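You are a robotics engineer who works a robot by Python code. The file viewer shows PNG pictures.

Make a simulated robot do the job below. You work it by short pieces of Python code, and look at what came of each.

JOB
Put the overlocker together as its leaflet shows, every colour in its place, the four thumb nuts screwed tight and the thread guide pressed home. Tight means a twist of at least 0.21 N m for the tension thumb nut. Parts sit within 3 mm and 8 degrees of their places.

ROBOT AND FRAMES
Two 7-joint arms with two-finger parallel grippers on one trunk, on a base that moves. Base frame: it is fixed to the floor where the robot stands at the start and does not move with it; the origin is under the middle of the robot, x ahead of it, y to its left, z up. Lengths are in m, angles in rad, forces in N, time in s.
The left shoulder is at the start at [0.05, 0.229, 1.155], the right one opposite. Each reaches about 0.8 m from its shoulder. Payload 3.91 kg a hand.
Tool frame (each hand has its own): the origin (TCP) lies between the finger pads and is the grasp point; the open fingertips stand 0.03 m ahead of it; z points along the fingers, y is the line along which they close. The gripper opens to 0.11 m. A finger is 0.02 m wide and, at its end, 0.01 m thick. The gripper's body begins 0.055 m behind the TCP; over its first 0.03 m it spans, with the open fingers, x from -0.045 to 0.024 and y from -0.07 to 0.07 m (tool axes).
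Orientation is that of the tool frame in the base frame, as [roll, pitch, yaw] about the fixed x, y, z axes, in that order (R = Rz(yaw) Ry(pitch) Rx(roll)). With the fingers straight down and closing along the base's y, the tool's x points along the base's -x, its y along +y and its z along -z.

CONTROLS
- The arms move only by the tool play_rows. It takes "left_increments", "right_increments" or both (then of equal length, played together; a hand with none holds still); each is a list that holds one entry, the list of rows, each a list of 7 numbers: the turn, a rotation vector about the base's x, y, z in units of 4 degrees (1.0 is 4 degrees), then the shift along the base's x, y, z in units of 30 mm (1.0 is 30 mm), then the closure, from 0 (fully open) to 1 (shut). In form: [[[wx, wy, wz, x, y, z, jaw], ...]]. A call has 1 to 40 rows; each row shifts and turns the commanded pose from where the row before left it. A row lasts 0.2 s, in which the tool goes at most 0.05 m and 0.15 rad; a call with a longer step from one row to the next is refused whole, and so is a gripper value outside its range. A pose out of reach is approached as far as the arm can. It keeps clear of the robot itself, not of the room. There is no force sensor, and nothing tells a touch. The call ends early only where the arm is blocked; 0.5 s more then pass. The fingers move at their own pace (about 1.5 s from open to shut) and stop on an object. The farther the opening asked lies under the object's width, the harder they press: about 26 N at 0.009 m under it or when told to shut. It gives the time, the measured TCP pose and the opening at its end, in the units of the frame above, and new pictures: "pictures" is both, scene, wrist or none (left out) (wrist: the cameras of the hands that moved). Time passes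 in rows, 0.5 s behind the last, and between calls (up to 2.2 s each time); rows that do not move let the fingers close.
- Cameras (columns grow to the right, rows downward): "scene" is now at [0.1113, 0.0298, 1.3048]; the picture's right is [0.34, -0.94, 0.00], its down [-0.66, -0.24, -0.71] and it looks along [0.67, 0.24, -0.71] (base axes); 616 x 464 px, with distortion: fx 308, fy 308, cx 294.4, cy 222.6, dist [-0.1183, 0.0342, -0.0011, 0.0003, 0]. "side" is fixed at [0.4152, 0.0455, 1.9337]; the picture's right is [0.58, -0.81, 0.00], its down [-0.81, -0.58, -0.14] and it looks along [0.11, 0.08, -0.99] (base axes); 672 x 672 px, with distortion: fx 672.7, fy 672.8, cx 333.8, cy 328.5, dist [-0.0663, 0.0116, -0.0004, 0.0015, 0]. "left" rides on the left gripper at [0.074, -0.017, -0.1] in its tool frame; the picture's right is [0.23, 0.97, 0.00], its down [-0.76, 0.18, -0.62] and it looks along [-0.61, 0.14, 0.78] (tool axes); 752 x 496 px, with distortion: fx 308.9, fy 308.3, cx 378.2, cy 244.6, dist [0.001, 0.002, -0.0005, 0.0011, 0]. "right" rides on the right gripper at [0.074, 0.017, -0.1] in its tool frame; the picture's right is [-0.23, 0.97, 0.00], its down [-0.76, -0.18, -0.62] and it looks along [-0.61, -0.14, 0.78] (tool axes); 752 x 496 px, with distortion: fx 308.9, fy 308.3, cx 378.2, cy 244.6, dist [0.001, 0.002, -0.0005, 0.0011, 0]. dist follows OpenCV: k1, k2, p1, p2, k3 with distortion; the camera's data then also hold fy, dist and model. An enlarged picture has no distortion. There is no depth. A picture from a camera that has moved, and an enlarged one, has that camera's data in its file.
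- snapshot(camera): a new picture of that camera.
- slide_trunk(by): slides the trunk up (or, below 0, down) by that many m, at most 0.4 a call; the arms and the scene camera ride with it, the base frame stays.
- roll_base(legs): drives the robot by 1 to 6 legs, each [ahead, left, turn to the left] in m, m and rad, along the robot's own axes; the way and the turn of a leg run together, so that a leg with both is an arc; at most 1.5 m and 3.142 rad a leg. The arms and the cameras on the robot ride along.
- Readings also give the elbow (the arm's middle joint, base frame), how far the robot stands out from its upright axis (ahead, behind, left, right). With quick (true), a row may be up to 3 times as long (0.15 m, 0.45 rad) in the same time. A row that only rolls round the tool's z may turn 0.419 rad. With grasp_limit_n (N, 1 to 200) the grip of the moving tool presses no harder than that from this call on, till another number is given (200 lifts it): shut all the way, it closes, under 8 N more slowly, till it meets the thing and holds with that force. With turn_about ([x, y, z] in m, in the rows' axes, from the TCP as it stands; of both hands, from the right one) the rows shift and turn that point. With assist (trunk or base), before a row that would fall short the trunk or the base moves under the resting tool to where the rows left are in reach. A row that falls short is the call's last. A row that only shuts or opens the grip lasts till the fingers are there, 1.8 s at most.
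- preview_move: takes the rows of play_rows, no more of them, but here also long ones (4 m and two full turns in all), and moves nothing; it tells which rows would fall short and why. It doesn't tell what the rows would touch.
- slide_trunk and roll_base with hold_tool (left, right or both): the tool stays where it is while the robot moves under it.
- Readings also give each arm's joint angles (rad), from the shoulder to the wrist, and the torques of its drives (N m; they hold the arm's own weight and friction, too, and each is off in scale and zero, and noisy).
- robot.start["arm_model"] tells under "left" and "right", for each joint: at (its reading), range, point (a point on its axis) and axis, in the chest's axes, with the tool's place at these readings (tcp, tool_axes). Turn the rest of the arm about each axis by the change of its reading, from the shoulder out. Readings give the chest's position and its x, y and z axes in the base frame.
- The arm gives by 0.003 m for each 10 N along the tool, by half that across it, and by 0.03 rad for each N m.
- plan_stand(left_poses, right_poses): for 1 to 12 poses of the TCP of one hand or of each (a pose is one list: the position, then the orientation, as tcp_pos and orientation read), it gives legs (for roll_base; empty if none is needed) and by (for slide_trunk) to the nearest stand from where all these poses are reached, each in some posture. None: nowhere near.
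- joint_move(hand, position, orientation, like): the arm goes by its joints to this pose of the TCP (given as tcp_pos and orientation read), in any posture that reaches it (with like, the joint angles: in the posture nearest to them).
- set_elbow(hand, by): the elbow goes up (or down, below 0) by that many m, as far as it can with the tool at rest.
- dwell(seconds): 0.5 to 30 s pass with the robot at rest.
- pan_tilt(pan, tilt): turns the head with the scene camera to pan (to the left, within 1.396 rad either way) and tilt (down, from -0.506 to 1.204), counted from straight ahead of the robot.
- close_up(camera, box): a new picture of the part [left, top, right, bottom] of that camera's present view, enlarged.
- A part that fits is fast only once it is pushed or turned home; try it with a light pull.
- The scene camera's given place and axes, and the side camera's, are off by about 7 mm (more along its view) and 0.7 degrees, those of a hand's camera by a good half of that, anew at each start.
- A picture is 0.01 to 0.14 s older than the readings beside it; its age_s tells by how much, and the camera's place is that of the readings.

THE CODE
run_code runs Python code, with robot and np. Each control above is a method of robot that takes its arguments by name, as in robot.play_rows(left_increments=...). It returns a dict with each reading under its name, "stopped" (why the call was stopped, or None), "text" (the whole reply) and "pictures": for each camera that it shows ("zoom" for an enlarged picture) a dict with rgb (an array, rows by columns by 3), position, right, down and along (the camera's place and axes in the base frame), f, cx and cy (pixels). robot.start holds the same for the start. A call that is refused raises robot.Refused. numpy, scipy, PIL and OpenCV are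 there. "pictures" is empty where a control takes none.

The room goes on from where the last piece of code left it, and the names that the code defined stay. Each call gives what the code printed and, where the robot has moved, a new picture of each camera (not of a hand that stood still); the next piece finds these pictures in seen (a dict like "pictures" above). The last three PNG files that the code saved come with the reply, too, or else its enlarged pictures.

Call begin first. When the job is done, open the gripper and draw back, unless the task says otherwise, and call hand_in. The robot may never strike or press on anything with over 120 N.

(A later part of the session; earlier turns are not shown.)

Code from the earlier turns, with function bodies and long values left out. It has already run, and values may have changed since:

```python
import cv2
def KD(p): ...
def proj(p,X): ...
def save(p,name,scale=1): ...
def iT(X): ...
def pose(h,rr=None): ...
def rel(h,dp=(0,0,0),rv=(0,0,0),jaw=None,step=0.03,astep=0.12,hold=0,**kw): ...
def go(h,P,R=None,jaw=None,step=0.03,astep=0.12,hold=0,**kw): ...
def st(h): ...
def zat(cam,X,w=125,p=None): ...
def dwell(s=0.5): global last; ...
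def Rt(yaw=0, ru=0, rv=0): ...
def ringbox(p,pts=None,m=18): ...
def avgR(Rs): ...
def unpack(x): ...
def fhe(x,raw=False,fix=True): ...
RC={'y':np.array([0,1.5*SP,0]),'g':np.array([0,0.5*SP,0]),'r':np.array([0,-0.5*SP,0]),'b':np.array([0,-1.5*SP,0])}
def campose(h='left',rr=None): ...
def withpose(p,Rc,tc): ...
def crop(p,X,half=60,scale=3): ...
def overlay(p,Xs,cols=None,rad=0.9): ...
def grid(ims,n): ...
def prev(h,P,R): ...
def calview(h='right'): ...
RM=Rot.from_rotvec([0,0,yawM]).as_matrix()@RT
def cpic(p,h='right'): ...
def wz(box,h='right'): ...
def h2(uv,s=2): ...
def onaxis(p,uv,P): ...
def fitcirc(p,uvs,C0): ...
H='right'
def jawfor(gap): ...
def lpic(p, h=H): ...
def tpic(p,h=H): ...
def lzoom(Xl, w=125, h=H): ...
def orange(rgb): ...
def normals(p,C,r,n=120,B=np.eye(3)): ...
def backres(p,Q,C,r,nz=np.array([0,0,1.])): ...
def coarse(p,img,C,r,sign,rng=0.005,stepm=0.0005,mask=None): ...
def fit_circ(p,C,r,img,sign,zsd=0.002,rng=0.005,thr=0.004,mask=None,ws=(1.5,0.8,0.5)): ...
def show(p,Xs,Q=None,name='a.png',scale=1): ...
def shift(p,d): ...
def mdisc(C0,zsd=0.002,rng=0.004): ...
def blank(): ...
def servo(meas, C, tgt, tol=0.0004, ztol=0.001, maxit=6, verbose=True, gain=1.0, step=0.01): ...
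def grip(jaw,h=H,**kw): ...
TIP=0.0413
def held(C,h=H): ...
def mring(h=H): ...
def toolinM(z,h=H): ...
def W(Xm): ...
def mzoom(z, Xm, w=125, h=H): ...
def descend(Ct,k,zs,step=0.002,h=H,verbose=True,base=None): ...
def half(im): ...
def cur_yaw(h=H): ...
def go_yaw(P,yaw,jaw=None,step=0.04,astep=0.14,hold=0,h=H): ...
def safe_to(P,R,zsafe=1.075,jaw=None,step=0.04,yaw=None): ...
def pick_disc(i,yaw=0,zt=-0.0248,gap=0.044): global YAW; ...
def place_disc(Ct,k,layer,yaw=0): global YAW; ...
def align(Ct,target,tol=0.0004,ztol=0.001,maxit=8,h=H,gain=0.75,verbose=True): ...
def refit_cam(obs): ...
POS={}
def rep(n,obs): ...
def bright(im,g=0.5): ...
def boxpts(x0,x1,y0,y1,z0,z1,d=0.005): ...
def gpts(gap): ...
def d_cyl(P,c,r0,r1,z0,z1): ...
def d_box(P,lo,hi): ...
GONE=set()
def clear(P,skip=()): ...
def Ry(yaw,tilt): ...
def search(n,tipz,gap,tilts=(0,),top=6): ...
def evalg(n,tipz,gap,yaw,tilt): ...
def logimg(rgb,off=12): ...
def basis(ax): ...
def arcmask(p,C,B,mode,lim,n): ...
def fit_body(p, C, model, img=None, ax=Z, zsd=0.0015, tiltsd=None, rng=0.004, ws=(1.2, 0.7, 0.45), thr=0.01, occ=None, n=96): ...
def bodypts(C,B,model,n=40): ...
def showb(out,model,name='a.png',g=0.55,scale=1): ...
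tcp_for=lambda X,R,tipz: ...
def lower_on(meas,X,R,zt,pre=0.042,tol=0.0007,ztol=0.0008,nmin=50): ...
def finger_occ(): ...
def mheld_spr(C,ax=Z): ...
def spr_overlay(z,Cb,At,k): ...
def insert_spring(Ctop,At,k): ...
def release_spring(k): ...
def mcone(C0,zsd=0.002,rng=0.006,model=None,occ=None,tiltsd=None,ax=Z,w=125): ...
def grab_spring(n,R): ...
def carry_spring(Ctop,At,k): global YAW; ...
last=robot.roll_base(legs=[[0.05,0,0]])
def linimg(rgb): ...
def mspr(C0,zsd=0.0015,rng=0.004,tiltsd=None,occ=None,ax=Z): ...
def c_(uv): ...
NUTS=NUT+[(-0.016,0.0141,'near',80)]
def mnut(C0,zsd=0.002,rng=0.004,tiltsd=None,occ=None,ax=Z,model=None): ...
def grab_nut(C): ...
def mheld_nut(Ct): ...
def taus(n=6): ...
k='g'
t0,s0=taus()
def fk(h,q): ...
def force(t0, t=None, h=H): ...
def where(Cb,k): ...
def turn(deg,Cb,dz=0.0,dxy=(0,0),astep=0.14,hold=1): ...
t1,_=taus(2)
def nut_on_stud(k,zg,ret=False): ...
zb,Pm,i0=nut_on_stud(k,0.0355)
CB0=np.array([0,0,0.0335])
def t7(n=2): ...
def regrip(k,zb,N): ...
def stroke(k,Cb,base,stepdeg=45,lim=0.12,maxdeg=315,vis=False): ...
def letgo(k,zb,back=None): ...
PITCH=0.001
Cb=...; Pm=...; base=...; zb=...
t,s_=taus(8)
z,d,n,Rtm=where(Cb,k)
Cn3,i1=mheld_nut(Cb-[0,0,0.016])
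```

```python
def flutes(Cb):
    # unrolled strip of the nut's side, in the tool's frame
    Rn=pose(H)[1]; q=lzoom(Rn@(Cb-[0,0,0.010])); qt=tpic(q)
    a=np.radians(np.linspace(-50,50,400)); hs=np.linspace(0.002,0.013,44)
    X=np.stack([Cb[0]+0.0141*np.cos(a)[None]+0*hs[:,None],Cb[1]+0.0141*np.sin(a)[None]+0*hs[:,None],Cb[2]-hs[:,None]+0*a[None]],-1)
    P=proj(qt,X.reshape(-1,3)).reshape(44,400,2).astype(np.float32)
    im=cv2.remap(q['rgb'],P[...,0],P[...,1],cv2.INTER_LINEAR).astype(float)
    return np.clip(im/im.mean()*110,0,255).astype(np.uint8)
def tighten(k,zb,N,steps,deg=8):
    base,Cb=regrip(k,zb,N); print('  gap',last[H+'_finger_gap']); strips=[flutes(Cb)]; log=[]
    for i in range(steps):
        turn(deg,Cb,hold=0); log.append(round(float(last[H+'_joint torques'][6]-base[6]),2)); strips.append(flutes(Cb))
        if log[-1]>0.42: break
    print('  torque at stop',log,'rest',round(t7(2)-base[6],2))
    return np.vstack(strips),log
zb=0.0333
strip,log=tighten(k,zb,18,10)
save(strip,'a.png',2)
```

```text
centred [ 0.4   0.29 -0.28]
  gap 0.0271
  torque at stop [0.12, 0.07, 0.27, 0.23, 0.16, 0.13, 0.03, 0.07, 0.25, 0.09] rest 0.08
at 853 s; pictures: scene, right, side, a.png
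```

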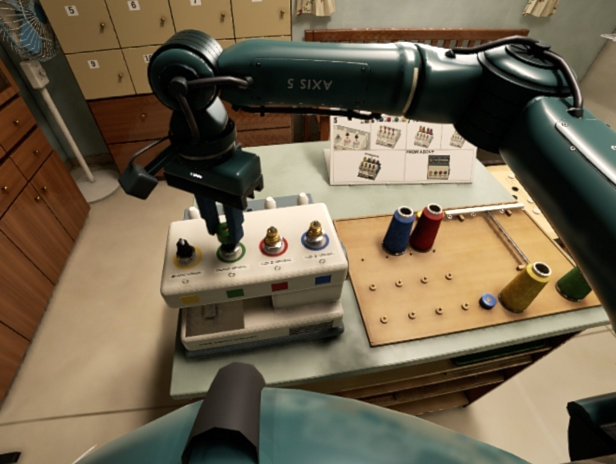

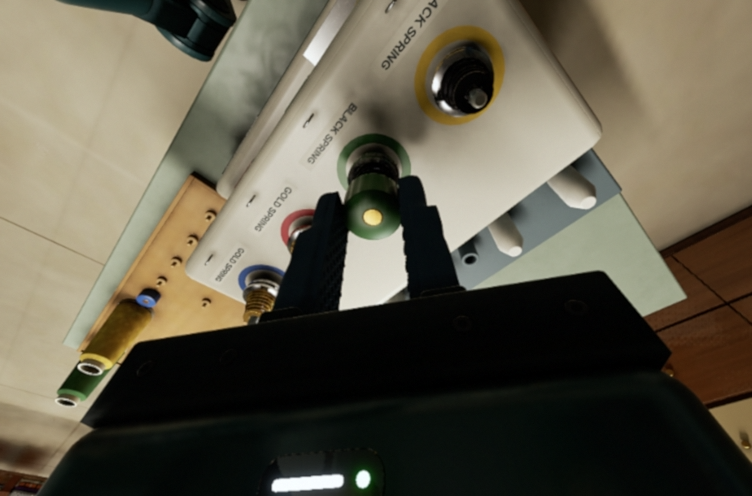

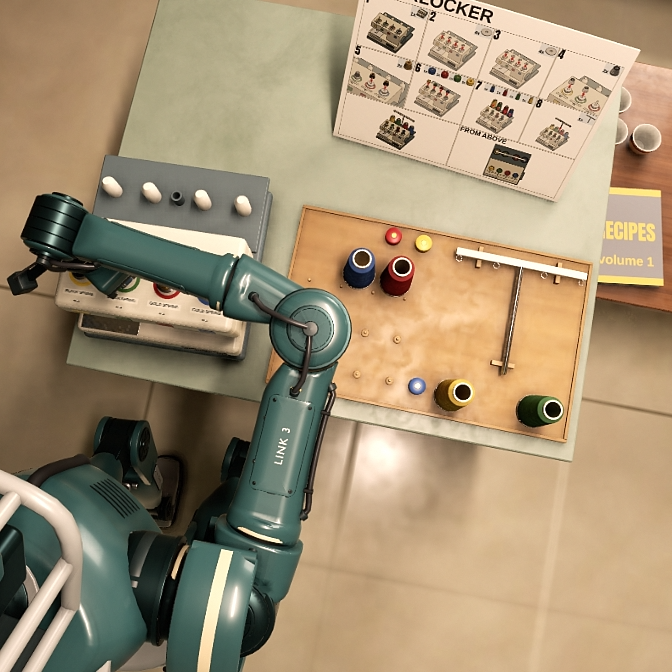

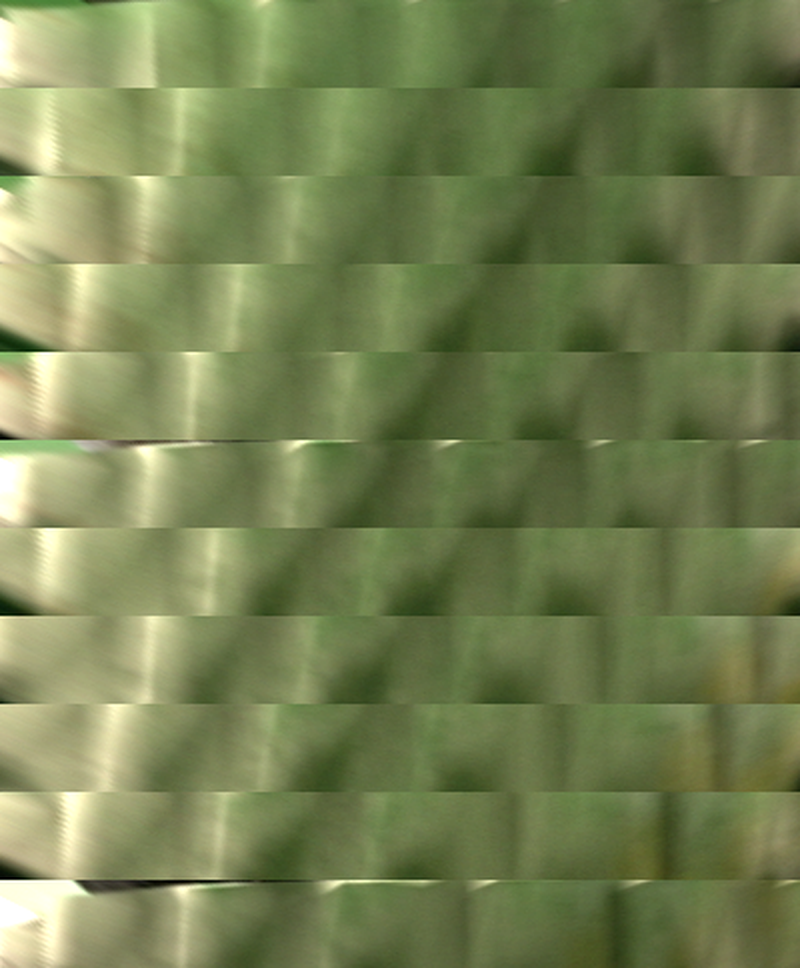

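```python
zb,Pm,i1=letgo(k,0.0333)
strip,log=tighten(k,0.0330,26,14,deg=3)
save(strip,'a.png',1.5)
```

```text
nut bottom by size [ 0.27  0.26 32.94] on axis 33.51 199
  centred [ 0.19  0.43 -0.8 ]
  gap 0.0264
  torque at stop [0.26, 0.36, 0.27, 0.29, 0.22, 0.29, 0.27, 0.21, 0.19, 0.2, 0.17, 0.13, 0.11, 0.27] rest 0.14
at 870 s; pictures: scene, right, side, a.png
```

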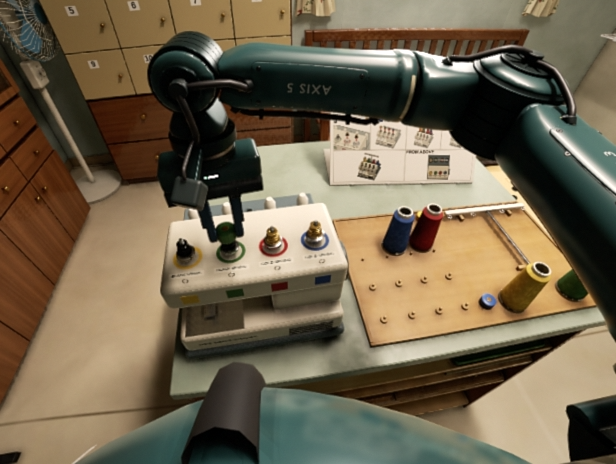

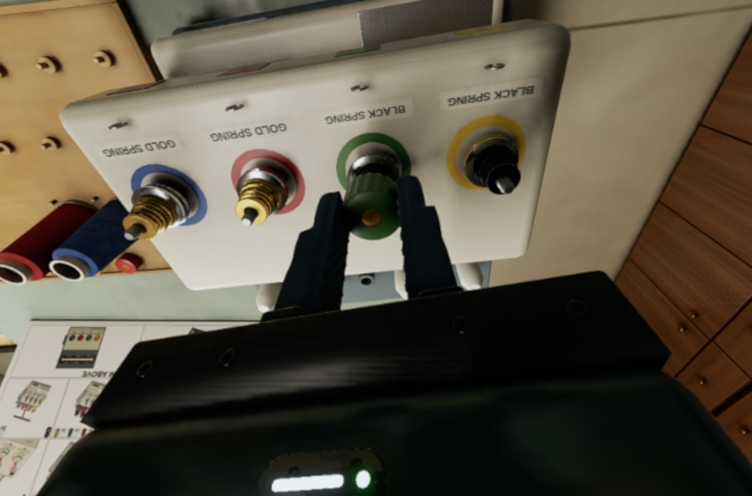

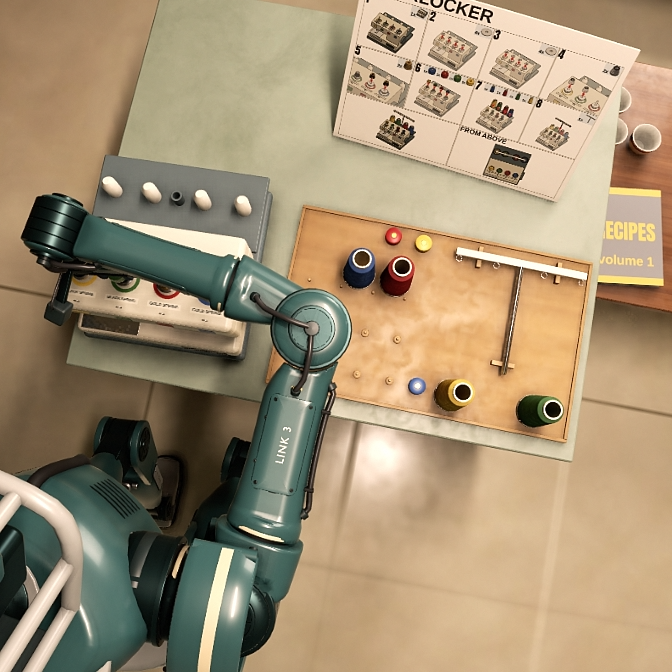

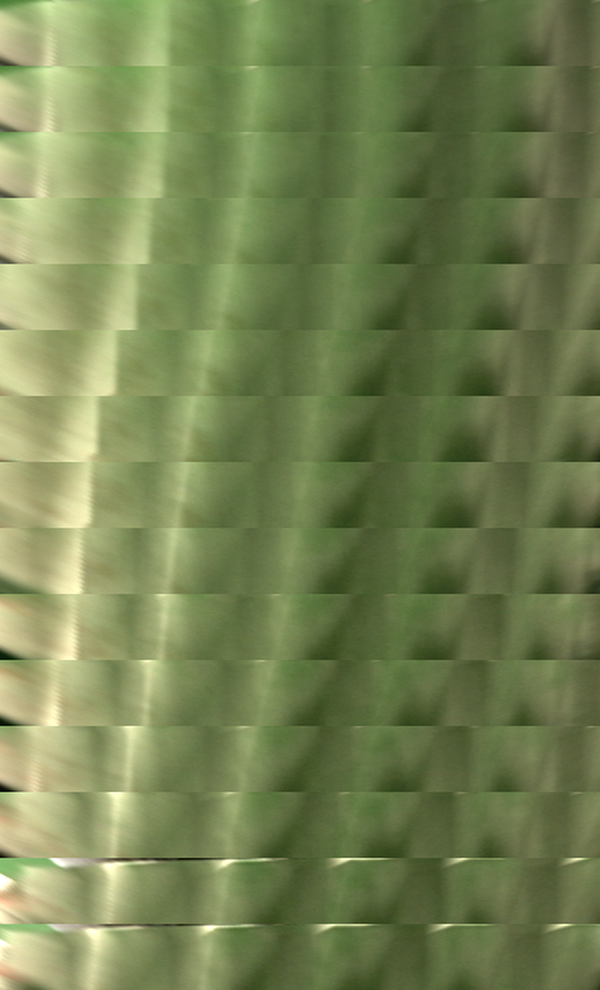

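```python
base,Cb=taus(2)[0],CB0
turn(60,CB0,astep=0.1,hold=0); print(last[H+'_joint torques'][6])
zb,Pm,i1=letgo(k,0.0333)
strip,log=tighten(k,0.0330,26,10,deg=3)
zb,Pm,i1=letgo(k,0.0333)
rel(H,[0,0,0.06],step=0.015)
save(strip,'a.png',1.5)
YAW=-55; evalg('nut_y',0.793,0.040,-55,0)
safe_to(POS['nut_y'],None,zsafe=1.10,jaw=jawfor(0.040)); st(H)
print(prev(H,POS['nut_y']+[0,0,0.017],Rt(YAW)))
```

```text
0.32
  nut bottom by size [ 0.36  0.36 32.67] on axis 33.44 192
  centred [-0.16 -0.03  0.95]
  gap 0.0265
  torque at stop [0.28, 0.29, 0.23, 0.26, 0.21, 0.13, 0.13, 0.11, 0.13, 0.3] rest 0.15
  nut bottom by size [ 0.34  0.38 32.64] on axis 33.4 196
nut_y -55 0 body cone_b 13.7 fing nut_r 15.1
right t 895.0 uvz [ 0.734  -0.2421  1.0969] rv(uvz) deg [  0.43   0.11 -54.92] gap 0.0397 q [1.801, 0.635, -1.536, 0.693, -1.58, 1.82, -2.117] tau [16.9, -1.9, 2.82, 1.09, 0.23, -0.22, -0.1]
every row is in reach
at 895 s; pictures: scene, right, side, a.png
```

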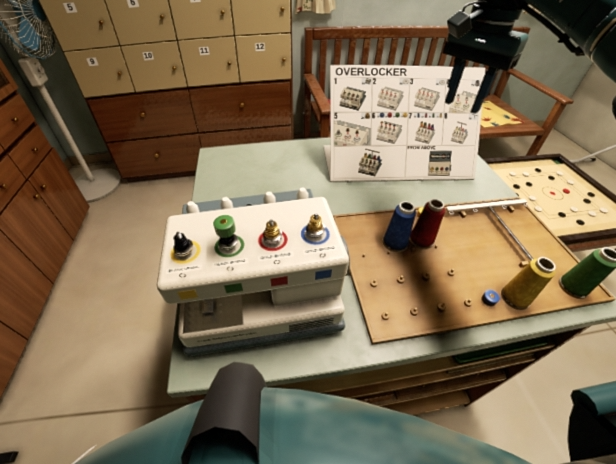

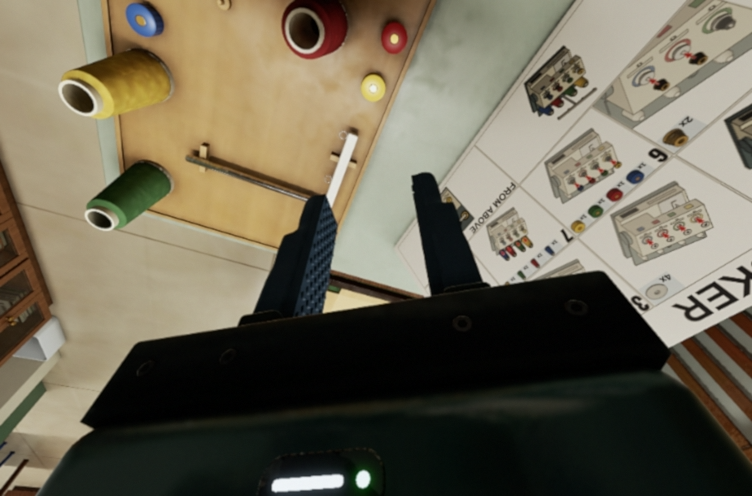

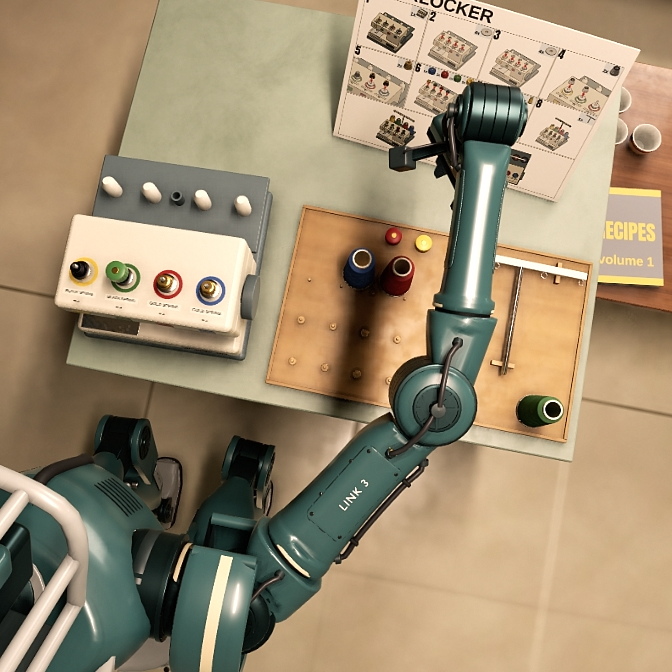

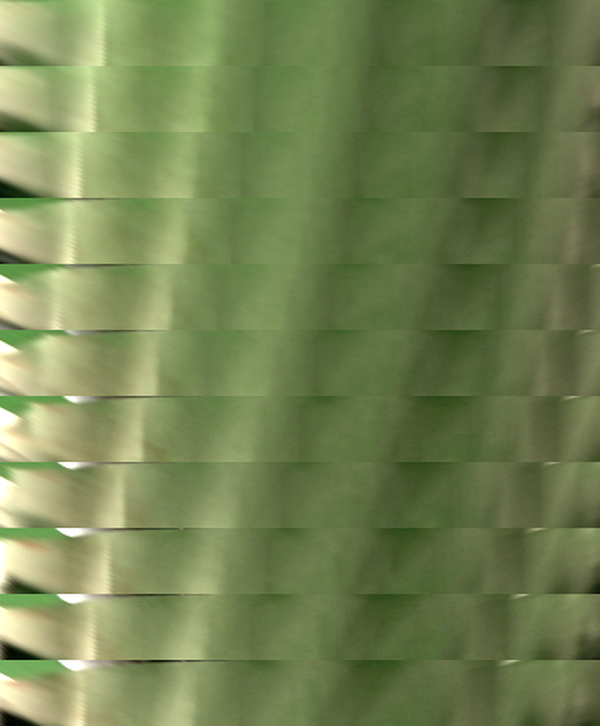

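```python
def pick_nut(n,yaw):
    R=Rt(yaw); X=POS[n].copy(); X[2]=0.8052
    go(H,X+[0,0,0.13],R,step=0.03)
    out=lower_on(mnut,X,R,-0.0175,tol=0.0005); C=out[0]
    i0=half(showb(out,NUTS,None,0.7))
    if not(out[-1]>80 and np.linalg.norm(C[:2])<0.001 and abs(C[2]+0.0175)<0.002): save(i0,'a.png'); raise RuntimeError('not centred')
    Cn,i1=grab_nut(C); GONE.add(n)
    return Cn,[i0,i1]
def start_nut(Cn,k):
    global YAW
    X=W(RC[k]+[0,0,TIP+0.032])-Rt(0)@Cn
    safe_to(X,None,zsafe=1.10,yaw=0)
    YAW=np.degrees(last[H+'_joint angles'][6]+2.55)
    go(H,X,Rt(YAW),step=0.012,hold=2); st(H)
    Cn2,i1=mheld_nut(Cn); Cn=(Cn+Cn2)/2; Cb=Cn+[0,0,0.016]
    z,e,ok=align(Cb,RC[k]+[0,0,TIP+0.010],tol=0.002,ztol=0.011)
    rel(H,RM@(e+[0,0,-0.0070]),step=0.004,hold=2)
    z,e,ok=align(Cb,RC[k]+[0,0,TIP+0.0025],tol=0.0005,ztol=0.0012)
    assert np.linalg.norm(e[:2])<0.0008
    t0,s0=taus(4); d=np.array([0,0,TIP+0.0025])-e
    for i in range(8):
        rel(H,RM@np.r_[np.clip(-d[:2]*0.5,-0.0005,0.0005),-0.0015],hold=2)
        t,_=taus(1); z,d,n,_=where(Cb,k); F=force(t0,t)
        print('  at',(d*1000).round(2),'F',F.round(1),n)
        if F[2]>3.5: break
    if d[2]>0.0382: raise RuntimeError('stopped high')
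    z0=d[2]
    tot,tq=stroke(k,Cb,t0,stepdeg=80,lim=0.2)
    rel(H,[0,0,0.0015],hold=2); t1,_=taus(2); z,d,n,_=where(Cb,k)
    rel(H,[0,0,0.002],hold=2); t,_=taus(2); z,d2,n,_=where(Cb,k); print('start',round(z0*1000,2),'after stroke',(d*1000).round(2),'pull',(d2*1000).round(2),force(t1,t).round(1))
    rel(H,[0,0,-0.002],hold=2)
    if d2[2]-d[2]>0.0008: raise RuntimeError('not engaged')
    return letgo(k,d[2])
def stroke(k,Cb,base,stepdeg=45,lim=0.12,maxdeg=315):
    tot=0; log=[]; tq=0
    while tot<maxdeg:
        room=np.degrees(2.88-last[H+'_joint angles'][6]); d=min(stepdeg,maxdeg-tot,room)
        if d<3: break
        turn(d,Cb,dz=-PITCH*d/360,hold=0); tot+=d
        tq=float(last[H+'_joint torques'][6]-base[6]); log.append((round(tot),round(tq,2)))
        if tq>lim: break
    print('  (deg, torque)',log)
    return tot,tq
Cn,ims=pick_nut('nut_y',YAW)
k='y'; zb,Pm,i2=start_nut(Cn,k)
save(grid(ims+[i2],3),'a.png')
```

```text
top z 0.8052
  err mm [ 0.5  -0.19 -3.31] 184
     top z 0.8052
  err mm [-0.36  0.7  -1.64] 162
     top z 0.8052
  err mm [-0.53 -0.4  -0.63] 164
     top z 0.8064
  err mm [0.68 0.64 0.69] 161
     top z 0.8056
  err mm [-0.49 -0.33 -0.52] 166
     top z 0.8055
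  err mm [-0.44 -0.31 -0.46] 168
     top z 0.8055
  err mm [ 0.58 -0.34 -0.4 ] 169
     top z 0.8573
held [-0.9133  0.0386 17.5948] [ 0.0709 -0.0815] 169 0.0265
right t 914.6 uvz [0.5492 0.2581 1.0552] rv(uvz) deg [-0.01 -0.07 47.59] gap 0.0265 q [1.712, -0.066, -1.443, 1.356, -1.459, 1.712, -2.527] tau [14.37, 0.37, 5.42, -0.14, 0.35, -0.05, -0.08]
     top z 1.0382
held [-0.7   0.18 17.04] [-0.83 -0.45] 141 0.0265
  err mm [ 0.55 -2.11 -5.38] tilt [0.05 0.13] 169 0.041
  err mm [-0.18  0.07 -5.45] tilt [0.05 0.13] 165 0.038
  err mm [-1.7  -0.91 -1.3 ] tilt [0.13 0.21] 153 0.041
  err mm [ 0.42 -0.    0.16] tilt [0.11 0.17] 162 0.038
  at [-0.22 -0.02 42.53] F [ 0.2  0.1 -0.2] 161
  at [-0.19 -0.04 41.49] F [ 0.1 -0.1 -0.3] 154
  at [ 0.27 -0.09 40.06] F [-0.3  0.2 -0.2] 153
  at [ 0.26 -0.07 38.06] F [0.2 0.1 0.2] 151
  at [ 0.27  0.21 37.06] F [ 0.5  1.3 -0.2] 154
  at [ 0.25  0.28 36.97] F [2.4 0.2 4.4] 154
  (deg, torque) [(80, 0.01), (160, 0.01), (240, 0.07), (312, 0.05)]
start 36.97 after stroke [ 0.13 -0.2  35.69] pull [ 0.13 -0.22 35.69] [-0.1  0.6 -3.7]
  nut bottom by size [ 0.19  0.15 36.46] on axis 36.83 183
at 945 s; pictures: scene, right, side, a.png
```

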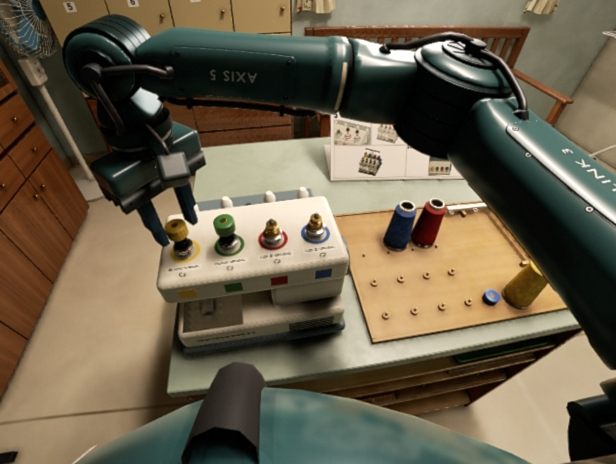

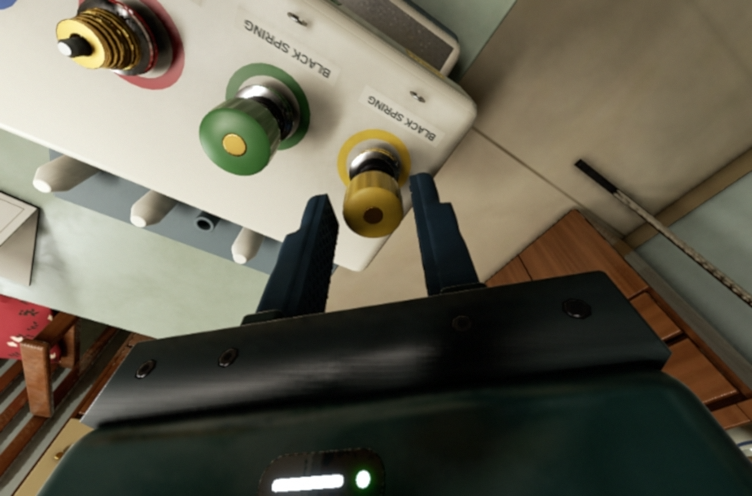

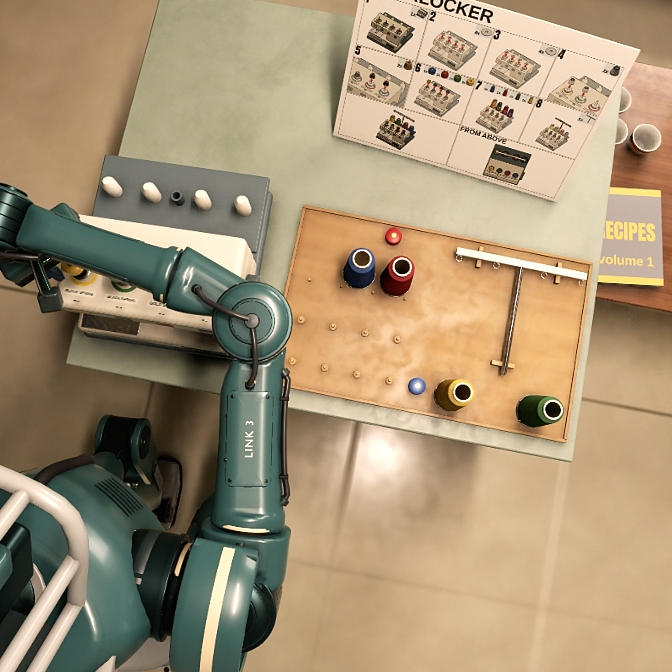

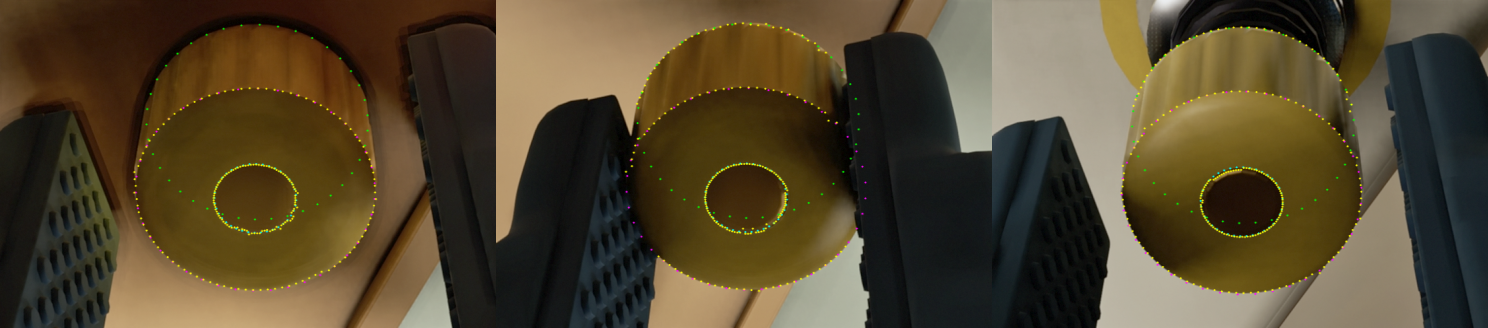

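```python
def run_down(k,zb):
    for s_i in range(7):
        base,Cb=regrip(k,zb-0.0005,26)
        tot,tq=stroke(k,Cb,base,stepdeg=80 if zb>0.0346 else 40,lim=0.2)
        znew=zb-PITCH*tot/360
        zb,Pm,im=letgo(k,znew-0.0005)
        if tq>0.2 and zb<0.0342: break
    else: raise RuntimeError('never got tight')
    base,Cb=regrip(k,zb-0.0005,26); log=[]
    for i in range(6):
        turn(15,Cb,astep=0.1,hold=0); log.append(round(float(last[H+'_joint torques'][6]-base[6]),2))
    print('  tightening torques',log)
    zb,Pm,im=letgo(k,zb-0.0005)
    strip,log2=tighten(k,zb-0.0005,26,8,deg=3)
    zb,Pm,im=letgo(k,zb-0.0005)
    rel(H,[0,0,0.06],step=0.015)
    return zb,im,strip
zb,im,strip=run_down('y',zb)
save(grid([im,strip],2),'a.png',1.2)
search('nut_r',0.793,0.040,top=10)
```

```text
centred [ 0.37 -0.07 -0.16]
  (deg, torque) [(80, -0.0), (160, 0.11), (240, 0.03), (309, 0.04)]
  nut bottom by size [ 0.32  0.3  35.12] on axis 35.78 205
  centred [-0.56 -0.33  0.38]
  (deg, torque) [(80, 0.05), (160, 0.01), (240, 0.05), (309, 0.06)]
  nut bottom by size [ 0.14  0.16 34.76] on axis 35.08 192
  centred [ 0.28 -0.81 -0.11]
  (deg, torque) [(80, 0.06), (160, 0.07), (240, 0.05), (309, 0.07)]
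  nut bottom by size [ 0.23  0.22 33.67] on axis 34.15 200
  centred [-0.16  0.03 -0.13]
  (deg, torque) [(40, 0.08), (80, 0.08), (120, 0.05), (160, 0.12), (200, 0.16), (240, 0.18), (280, 0.3)]
  nut bottom by size [ 0.15  0.23 33.29] on axis 33.67 183
  centred [ 0.18 -0.    0.34]
  tightening torques [0.23, 0.12, 0.33, 0.07, 0.34, 0.3]
  nut bottom by size [ 0.3   0.27 32.83] on axis 33.44 195
  centred [ 0.46 -0.38 -0.28]
  gap 0.0268
  torque at stop [0.17, 0.11, 0.02, 0.21, 0.31, 0.41, 0.43] rest 0.16
  nut bottom by size [ 0.19  0.22 33.03] on axis 33.46 213
nut_r
    (np.float64(13.3), 10, 0, 'cone_b', np.float64(13.3), 'cone_b', np.float64(31.5))
    (np.float64(13.3), 0, 0, 'cone_b', np.float64(13.3), 'cone_b', np.float64(37.1))
    (np.float64(13.3), -10, 0, 'cone_b', np.float64(13.3), 'cone_r', np.float64(33.6))
    (np.float64(13.3), -20, 0, 'cone_b', np.float64(13.3), 'cone_r', np.float64(27.5))
    (np.float64(11.1), -170, 0, 'cone_r', np.float64(11.1), 'cone_b', np.float64(31.5))
    (np.float64(9.5), -30, 0, 'cone_r', np.float64(9.5), 'cone_r', np.float64(21.6))
    (np.float64(9.3), -180, 0, 'cone_r', np.float64(9.3), 'cone_b', np.float64(37.1))
    (np.float64(6.1), 20, 0, 'cone_b', np.float64(6.1), 'cone_b', np.float64(27.0))
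    (np.float64(5.6), -190, 0, 'cone_r', np.float64(5.6), 'cone_r', np.float64(33.6))
    (np.float64(4.9), -200, 0, 'cone_r', np.float64(4.9), 'cone_r', np.float64(27.5))
at 1064 s; pictures: scene, right, side, a.png
```

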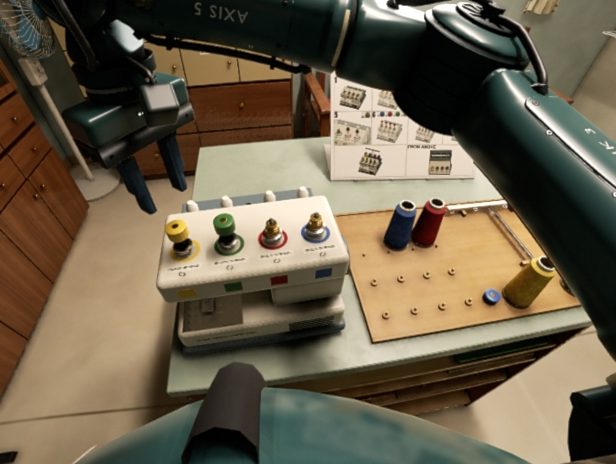

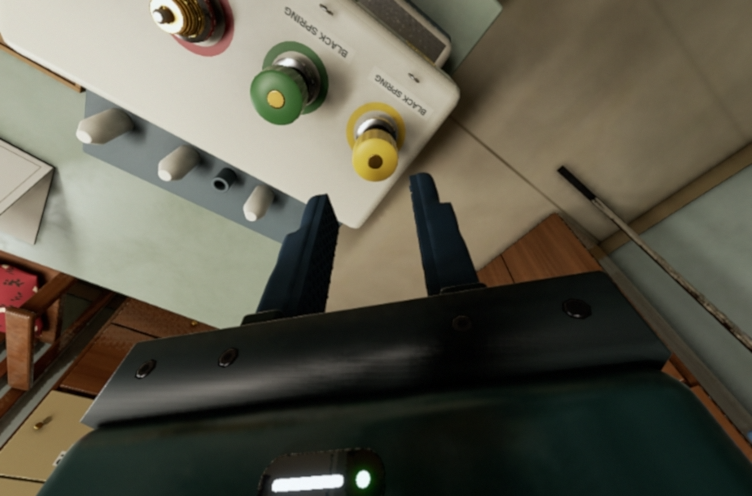

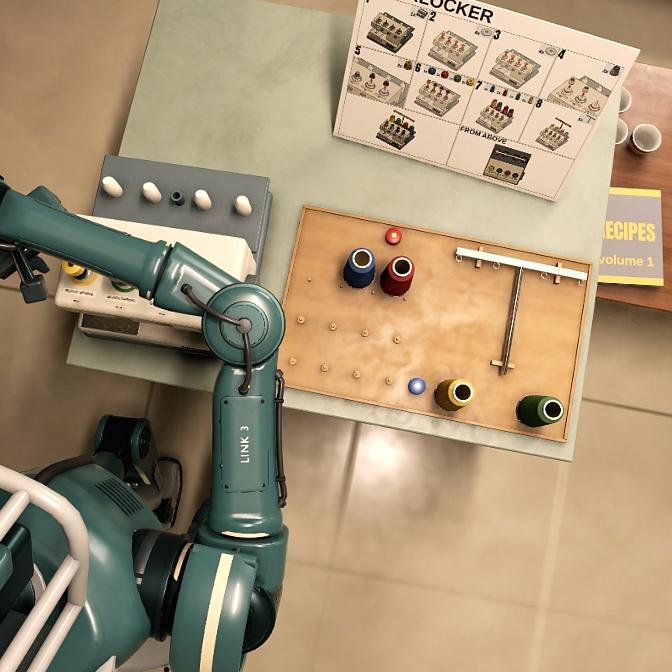

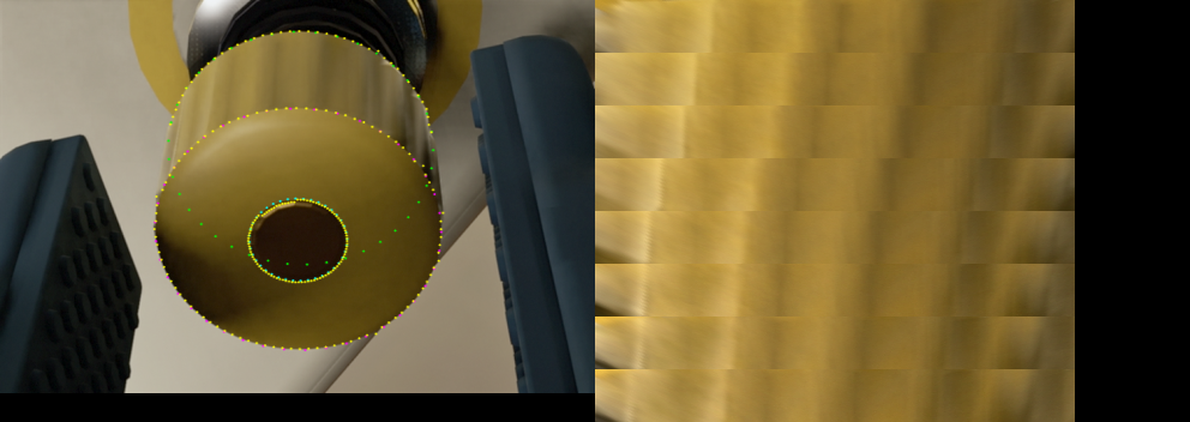

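```python
YAW=-5; safe_to(POS['nut_r'],None,zsafe=1.10,jaw=jawfor(0.040)); st(H)
go(H,POS['nut_r']*[1,1,0]+[0,0,0.99],Rt(YAW),hold=2)
for n in ('cone_r','cone_b'):
    o=mcone(POS[n]-pose(H)[0]); print(n,iT(o[0]+pose(H)[0]),iT(POS[n]),o[-1])
    assert np.linalg.norm(o[0]+pose(H)[0]-POS[n])<0.005
Cn,ims=pick_nut('nut_r',YAW)
k='r'; zb,Pm,i2=start_nut(Cn,k)
save(grid(ims+[i2],3),'a.png')
```

```text
right t 1068.4 uvz [ 0.737  -0.1895  1.0996] rv(uvz) deg [ 0.49 -0.02 -5.07] gap 0.0397 q [1.805, 0.593, -1.532, 0.789, -1.545, 1.826, -2.845] tau [16.99, -2.71, 3.37, 0.36, 0.34, -0.04, -0.12]
cone_r [ 0.661  -0.2085  0.9018] [ 0.6609 -0.209   0.8977] 76
cone_b [ 0.6688 -0.1412  0.9008] [ 0.6624 -0.1445  0.8977] 22
Traceback (most recent call last):
  File "code70", line 5, in <module>
    assert np.linalg.norm(o[0]+pose(H)[0]-POS[n])<0.005
           ^^^^^^^^^^^^^^^^^^^^^^^^^^^^^^^^^^^^^^^^^^^^
AssertionError
at 1070 s; pictures: scene, right, side, 1769_zoom.png, 1770_zoom.png
```

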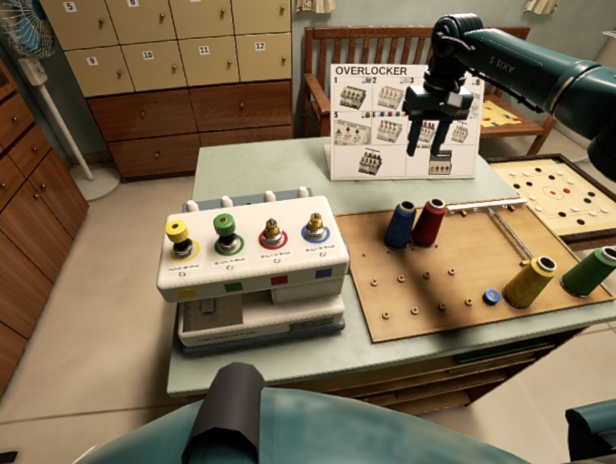

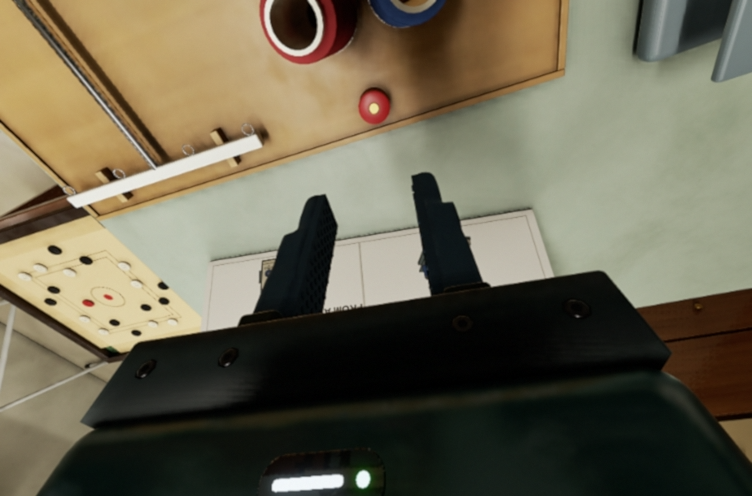

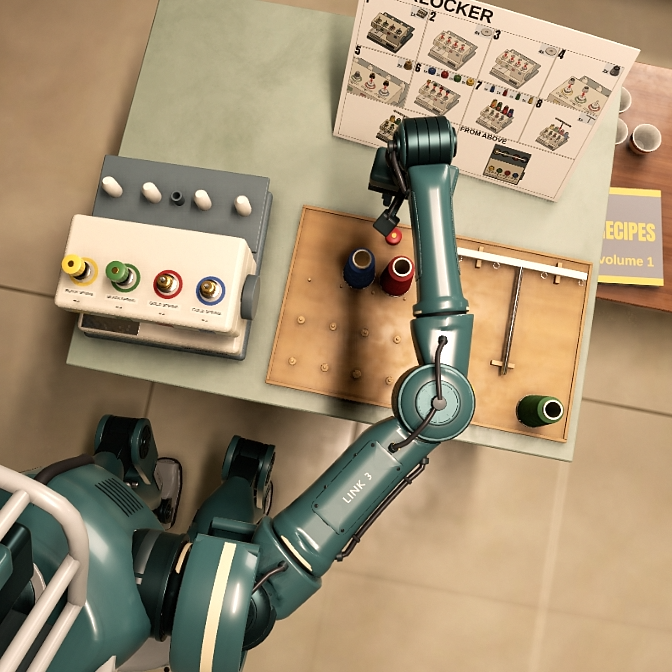

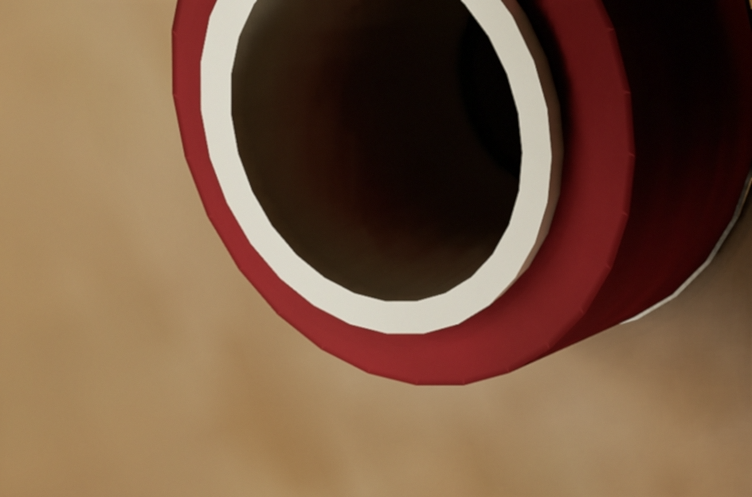

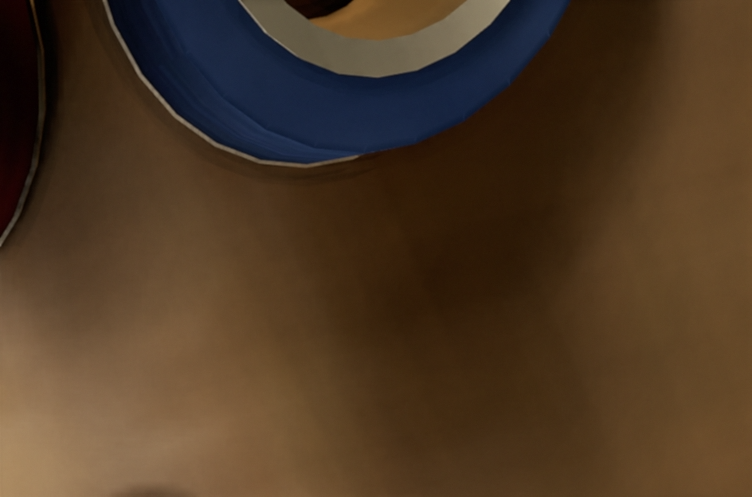

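```python
Cn,ims=pick_nut('nut_r',YAW)
k='r'; zb,Pm,i2=start_nut(Cn,k)
save(grid(ims+[i2],3),'a.png')
```

```text
top z 0.8062
  err mm [ 0.54  1.7  -2.83] 129
     top z 0.8069
  err mm [ 0.32 -0.41  0.65] 129
     top z 0.8051
  err mm [-1.2  -0.46 -1.88] 153
     top z 0.8057
  err mm [ 0.02  0.47 -0.91] 158
     top z 0.8049
  err mm [-0.13 -0.61  0.2 ] 157
     top z 0.8058
  err mm [-0.19 -0.57  1.29] 155
     top z 0.8042
  err mm [-0.14 -0.82  0.03] 152
     top z 0.8052
  err mm [ 0.05  0.29 -0.18] 157
     top z 0.8561
held [-0.4487  0.0665 18.2592] [-0.9845 -0.2932] 148 0.0268
right t 1089.1 uvz [0.5549 0.1299 1.0586] rv(uvz) deg [ 0.04  0.14 45.3 ] gap 0.0268 q [1.716, 0.339, -1.44, 1.702, -1.405, 1.73, -2.543] tau [14.88, -0.25, 5.39, -0.14, 0.33, -0.06, -0.08]
     top z 1.0405
held [-0.45  0.14 18.07] [-1.5  -0.29] 157 0.0268
  err mm [-0.88  0.31 -7.99] tilt [-0.14  0.  ] 194 0.04
  err mm [ 0.   -0.15 -0.79] tilt [-0.15  0.02] 196 0.038
  at [ 0.05  0.22 42.76] F [-0.1  0.2 -0. ] 172
  at [ 0.07  0.17 41.71] F [-0.3  0.3  0.1] 171
  at [ 0.57  0.07 40.28] F [0.1 0.  0.4] 171
  at [ 0.27  1.01 38.89] F [ 0.3  0.1 -0.2] 169
  at [ 0.27  0.17 37.84] F [0.5 0.8 0.2] 162
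  at [ 0.45  0.36 36.69] F [3.  0.6 0.8] 170
  at [ 0.55  0.35 36.69] F [3.2 1.8 5. ] 196
  (deg, torque) [(80, 0.04), (160, 0.05), (240, 0.05), (312, 0.02)]
start 36.69 after stroke [ 0.06 -0.36 35.5 ] pull [ 0.05 -0.34 35.5 ] [ 0.   0.6 -4.3]
  nut bottom by size [ 0.53  0.25 35.7 ] on axis 36.61 183
at 1120 s; pictures: scene, right, side, a.png
```

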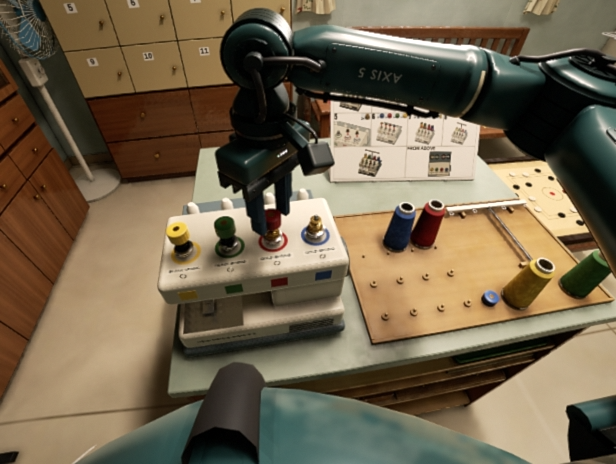

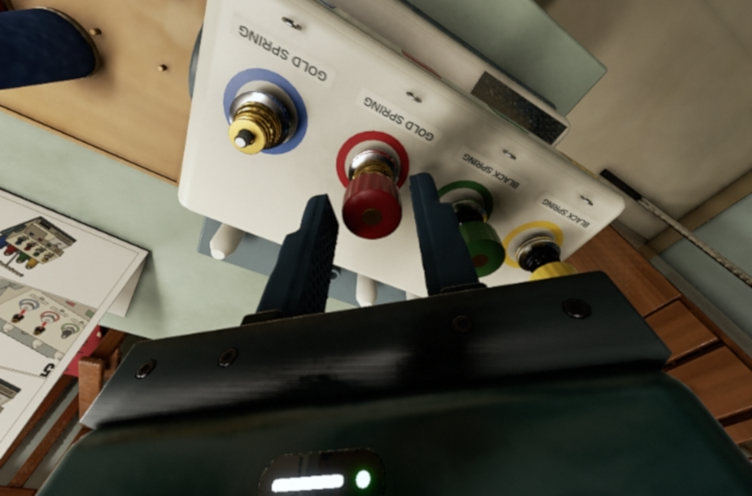

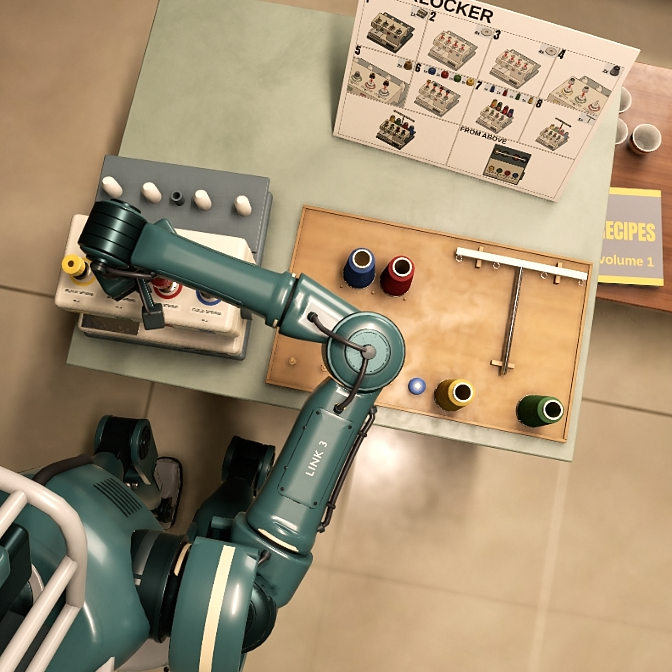

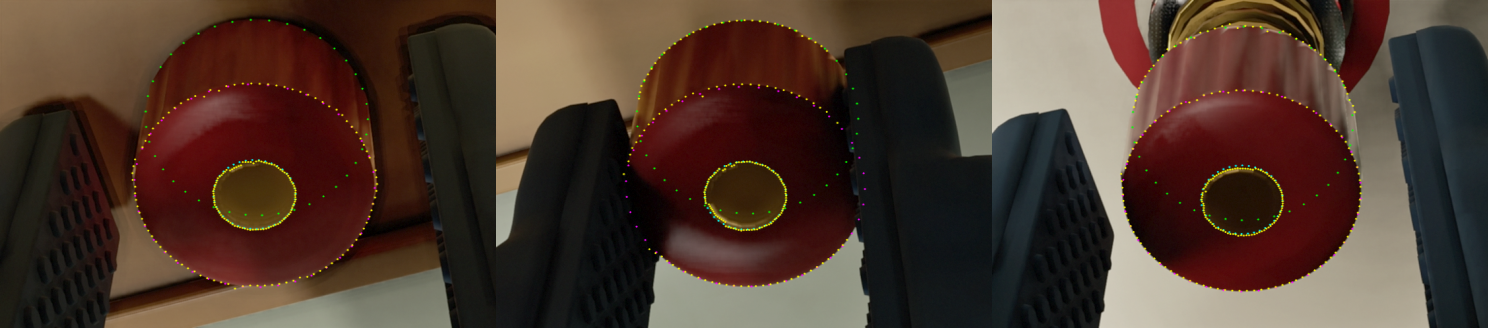

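```python
zb,im,strip=run_down('r',zb)
save(grid([im,strip],2),'a.png',1.2)
YAW=-288; evalg('nut_b',0.793,0.038,YAW,0)
safe_to(POS['nut_b'],None,zsafe=1.10,jaw=jawfor(0.038)); st(H)
go(H,POS['nut_b']*[1,1,0]+[0,0,0.98],Rt(YAW),hold=2); st(H)
print(prev(H,POS['nut_b']+[0,0,0.017],Rt(YAW)))
o=mcone(POS['cone_y']-pose(H)[0]); print(iT(o[0]+pose(H)[0]),iT(POS['cone_y']),o[-1])
```

```text
centred [-0.06 -0.14 -0.45]
  (deg, torque) [(80, 0.05), (160, 0.04), (240, 0.05), (310, 0.06)]
  nut bottom by size [ 0.33  0.24 35.02] on axis 35.65 183
  centred [-0.34  0.24  0.26]
  (deg, torque) [(80, 0.06), (160, 0.06), (240, 0.06), (309, 0.06)]
  nut bottom by size [ 0.39  0.27 34.07] on axis 34.8 182
  centred [-0.26  0.36  0.34]
  (deg, torque) [(80, 0.06), (160, 0.03), (240, -0.07), (309, 0.02)]
  nut bottom by size [ 0.38  0.26 33.23] on axis 33.94 183
  centred [-0.41 -0.06  0.02]
  (deg, torque) [(40, 0.1), (80, 0.04), (120, 0.1), (160, 0.11), (200, 0.18), (240, 0.24)]
  nut bottom by size [ 0.46  0.28 32.71] on axis 33.55 183
  centred [ 0.1  -0.14 -1.  ]
  tightening torques [0.2, 0.22, 0.09, 0.27, 0.25, 0.28]
  nut bottom by size [ 0.4   0.29 32.58] on axis 33.34 180
  centred [ 0.4  -0.19  0.57]
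  gap 0.027
  torque at stop [0.23, 0.16, 0.15, 0.09, 0.16, 0.27, 0.32, 0.41] rest 0.17
  nut bottom by size [ 0.36  0.28 32.62] on axis 33.3 183
nut_b -288 0 body cone_y 10.7 fing cone_y 20.3
right t 1238.1 uvz [ 0.4876 -0.2746  1.097 ] rv(uvz) deg [ 0.31  0.15 72.4 ] gap 0.0378 q [2.026, 1.489, -1.614, 1.913, -1.384, 1.946, 2.344] tau [7.37, -5.04, 5.13, -0.45, 0.33, 0.02, -0.21]
right t 1239.5 uvz [ 0.4878 -0.274   0.9781] rv(uvz) deg [ 0.03  0.02 71.88] gap 0.0378 q [1.785, 1.574, -1.744, 2.014, -1.553, 1.609, 2.335] tau [6.78, -3.33, 5.29, 0.5, 0.32, -0.06, -0.17]
every row is in reach
[ 0.4832 -0.3337  0.8993] [ 0.4835 -0.3341  0.8981] 93
at 1239 s; pictures: scene, right, side, a.png
```

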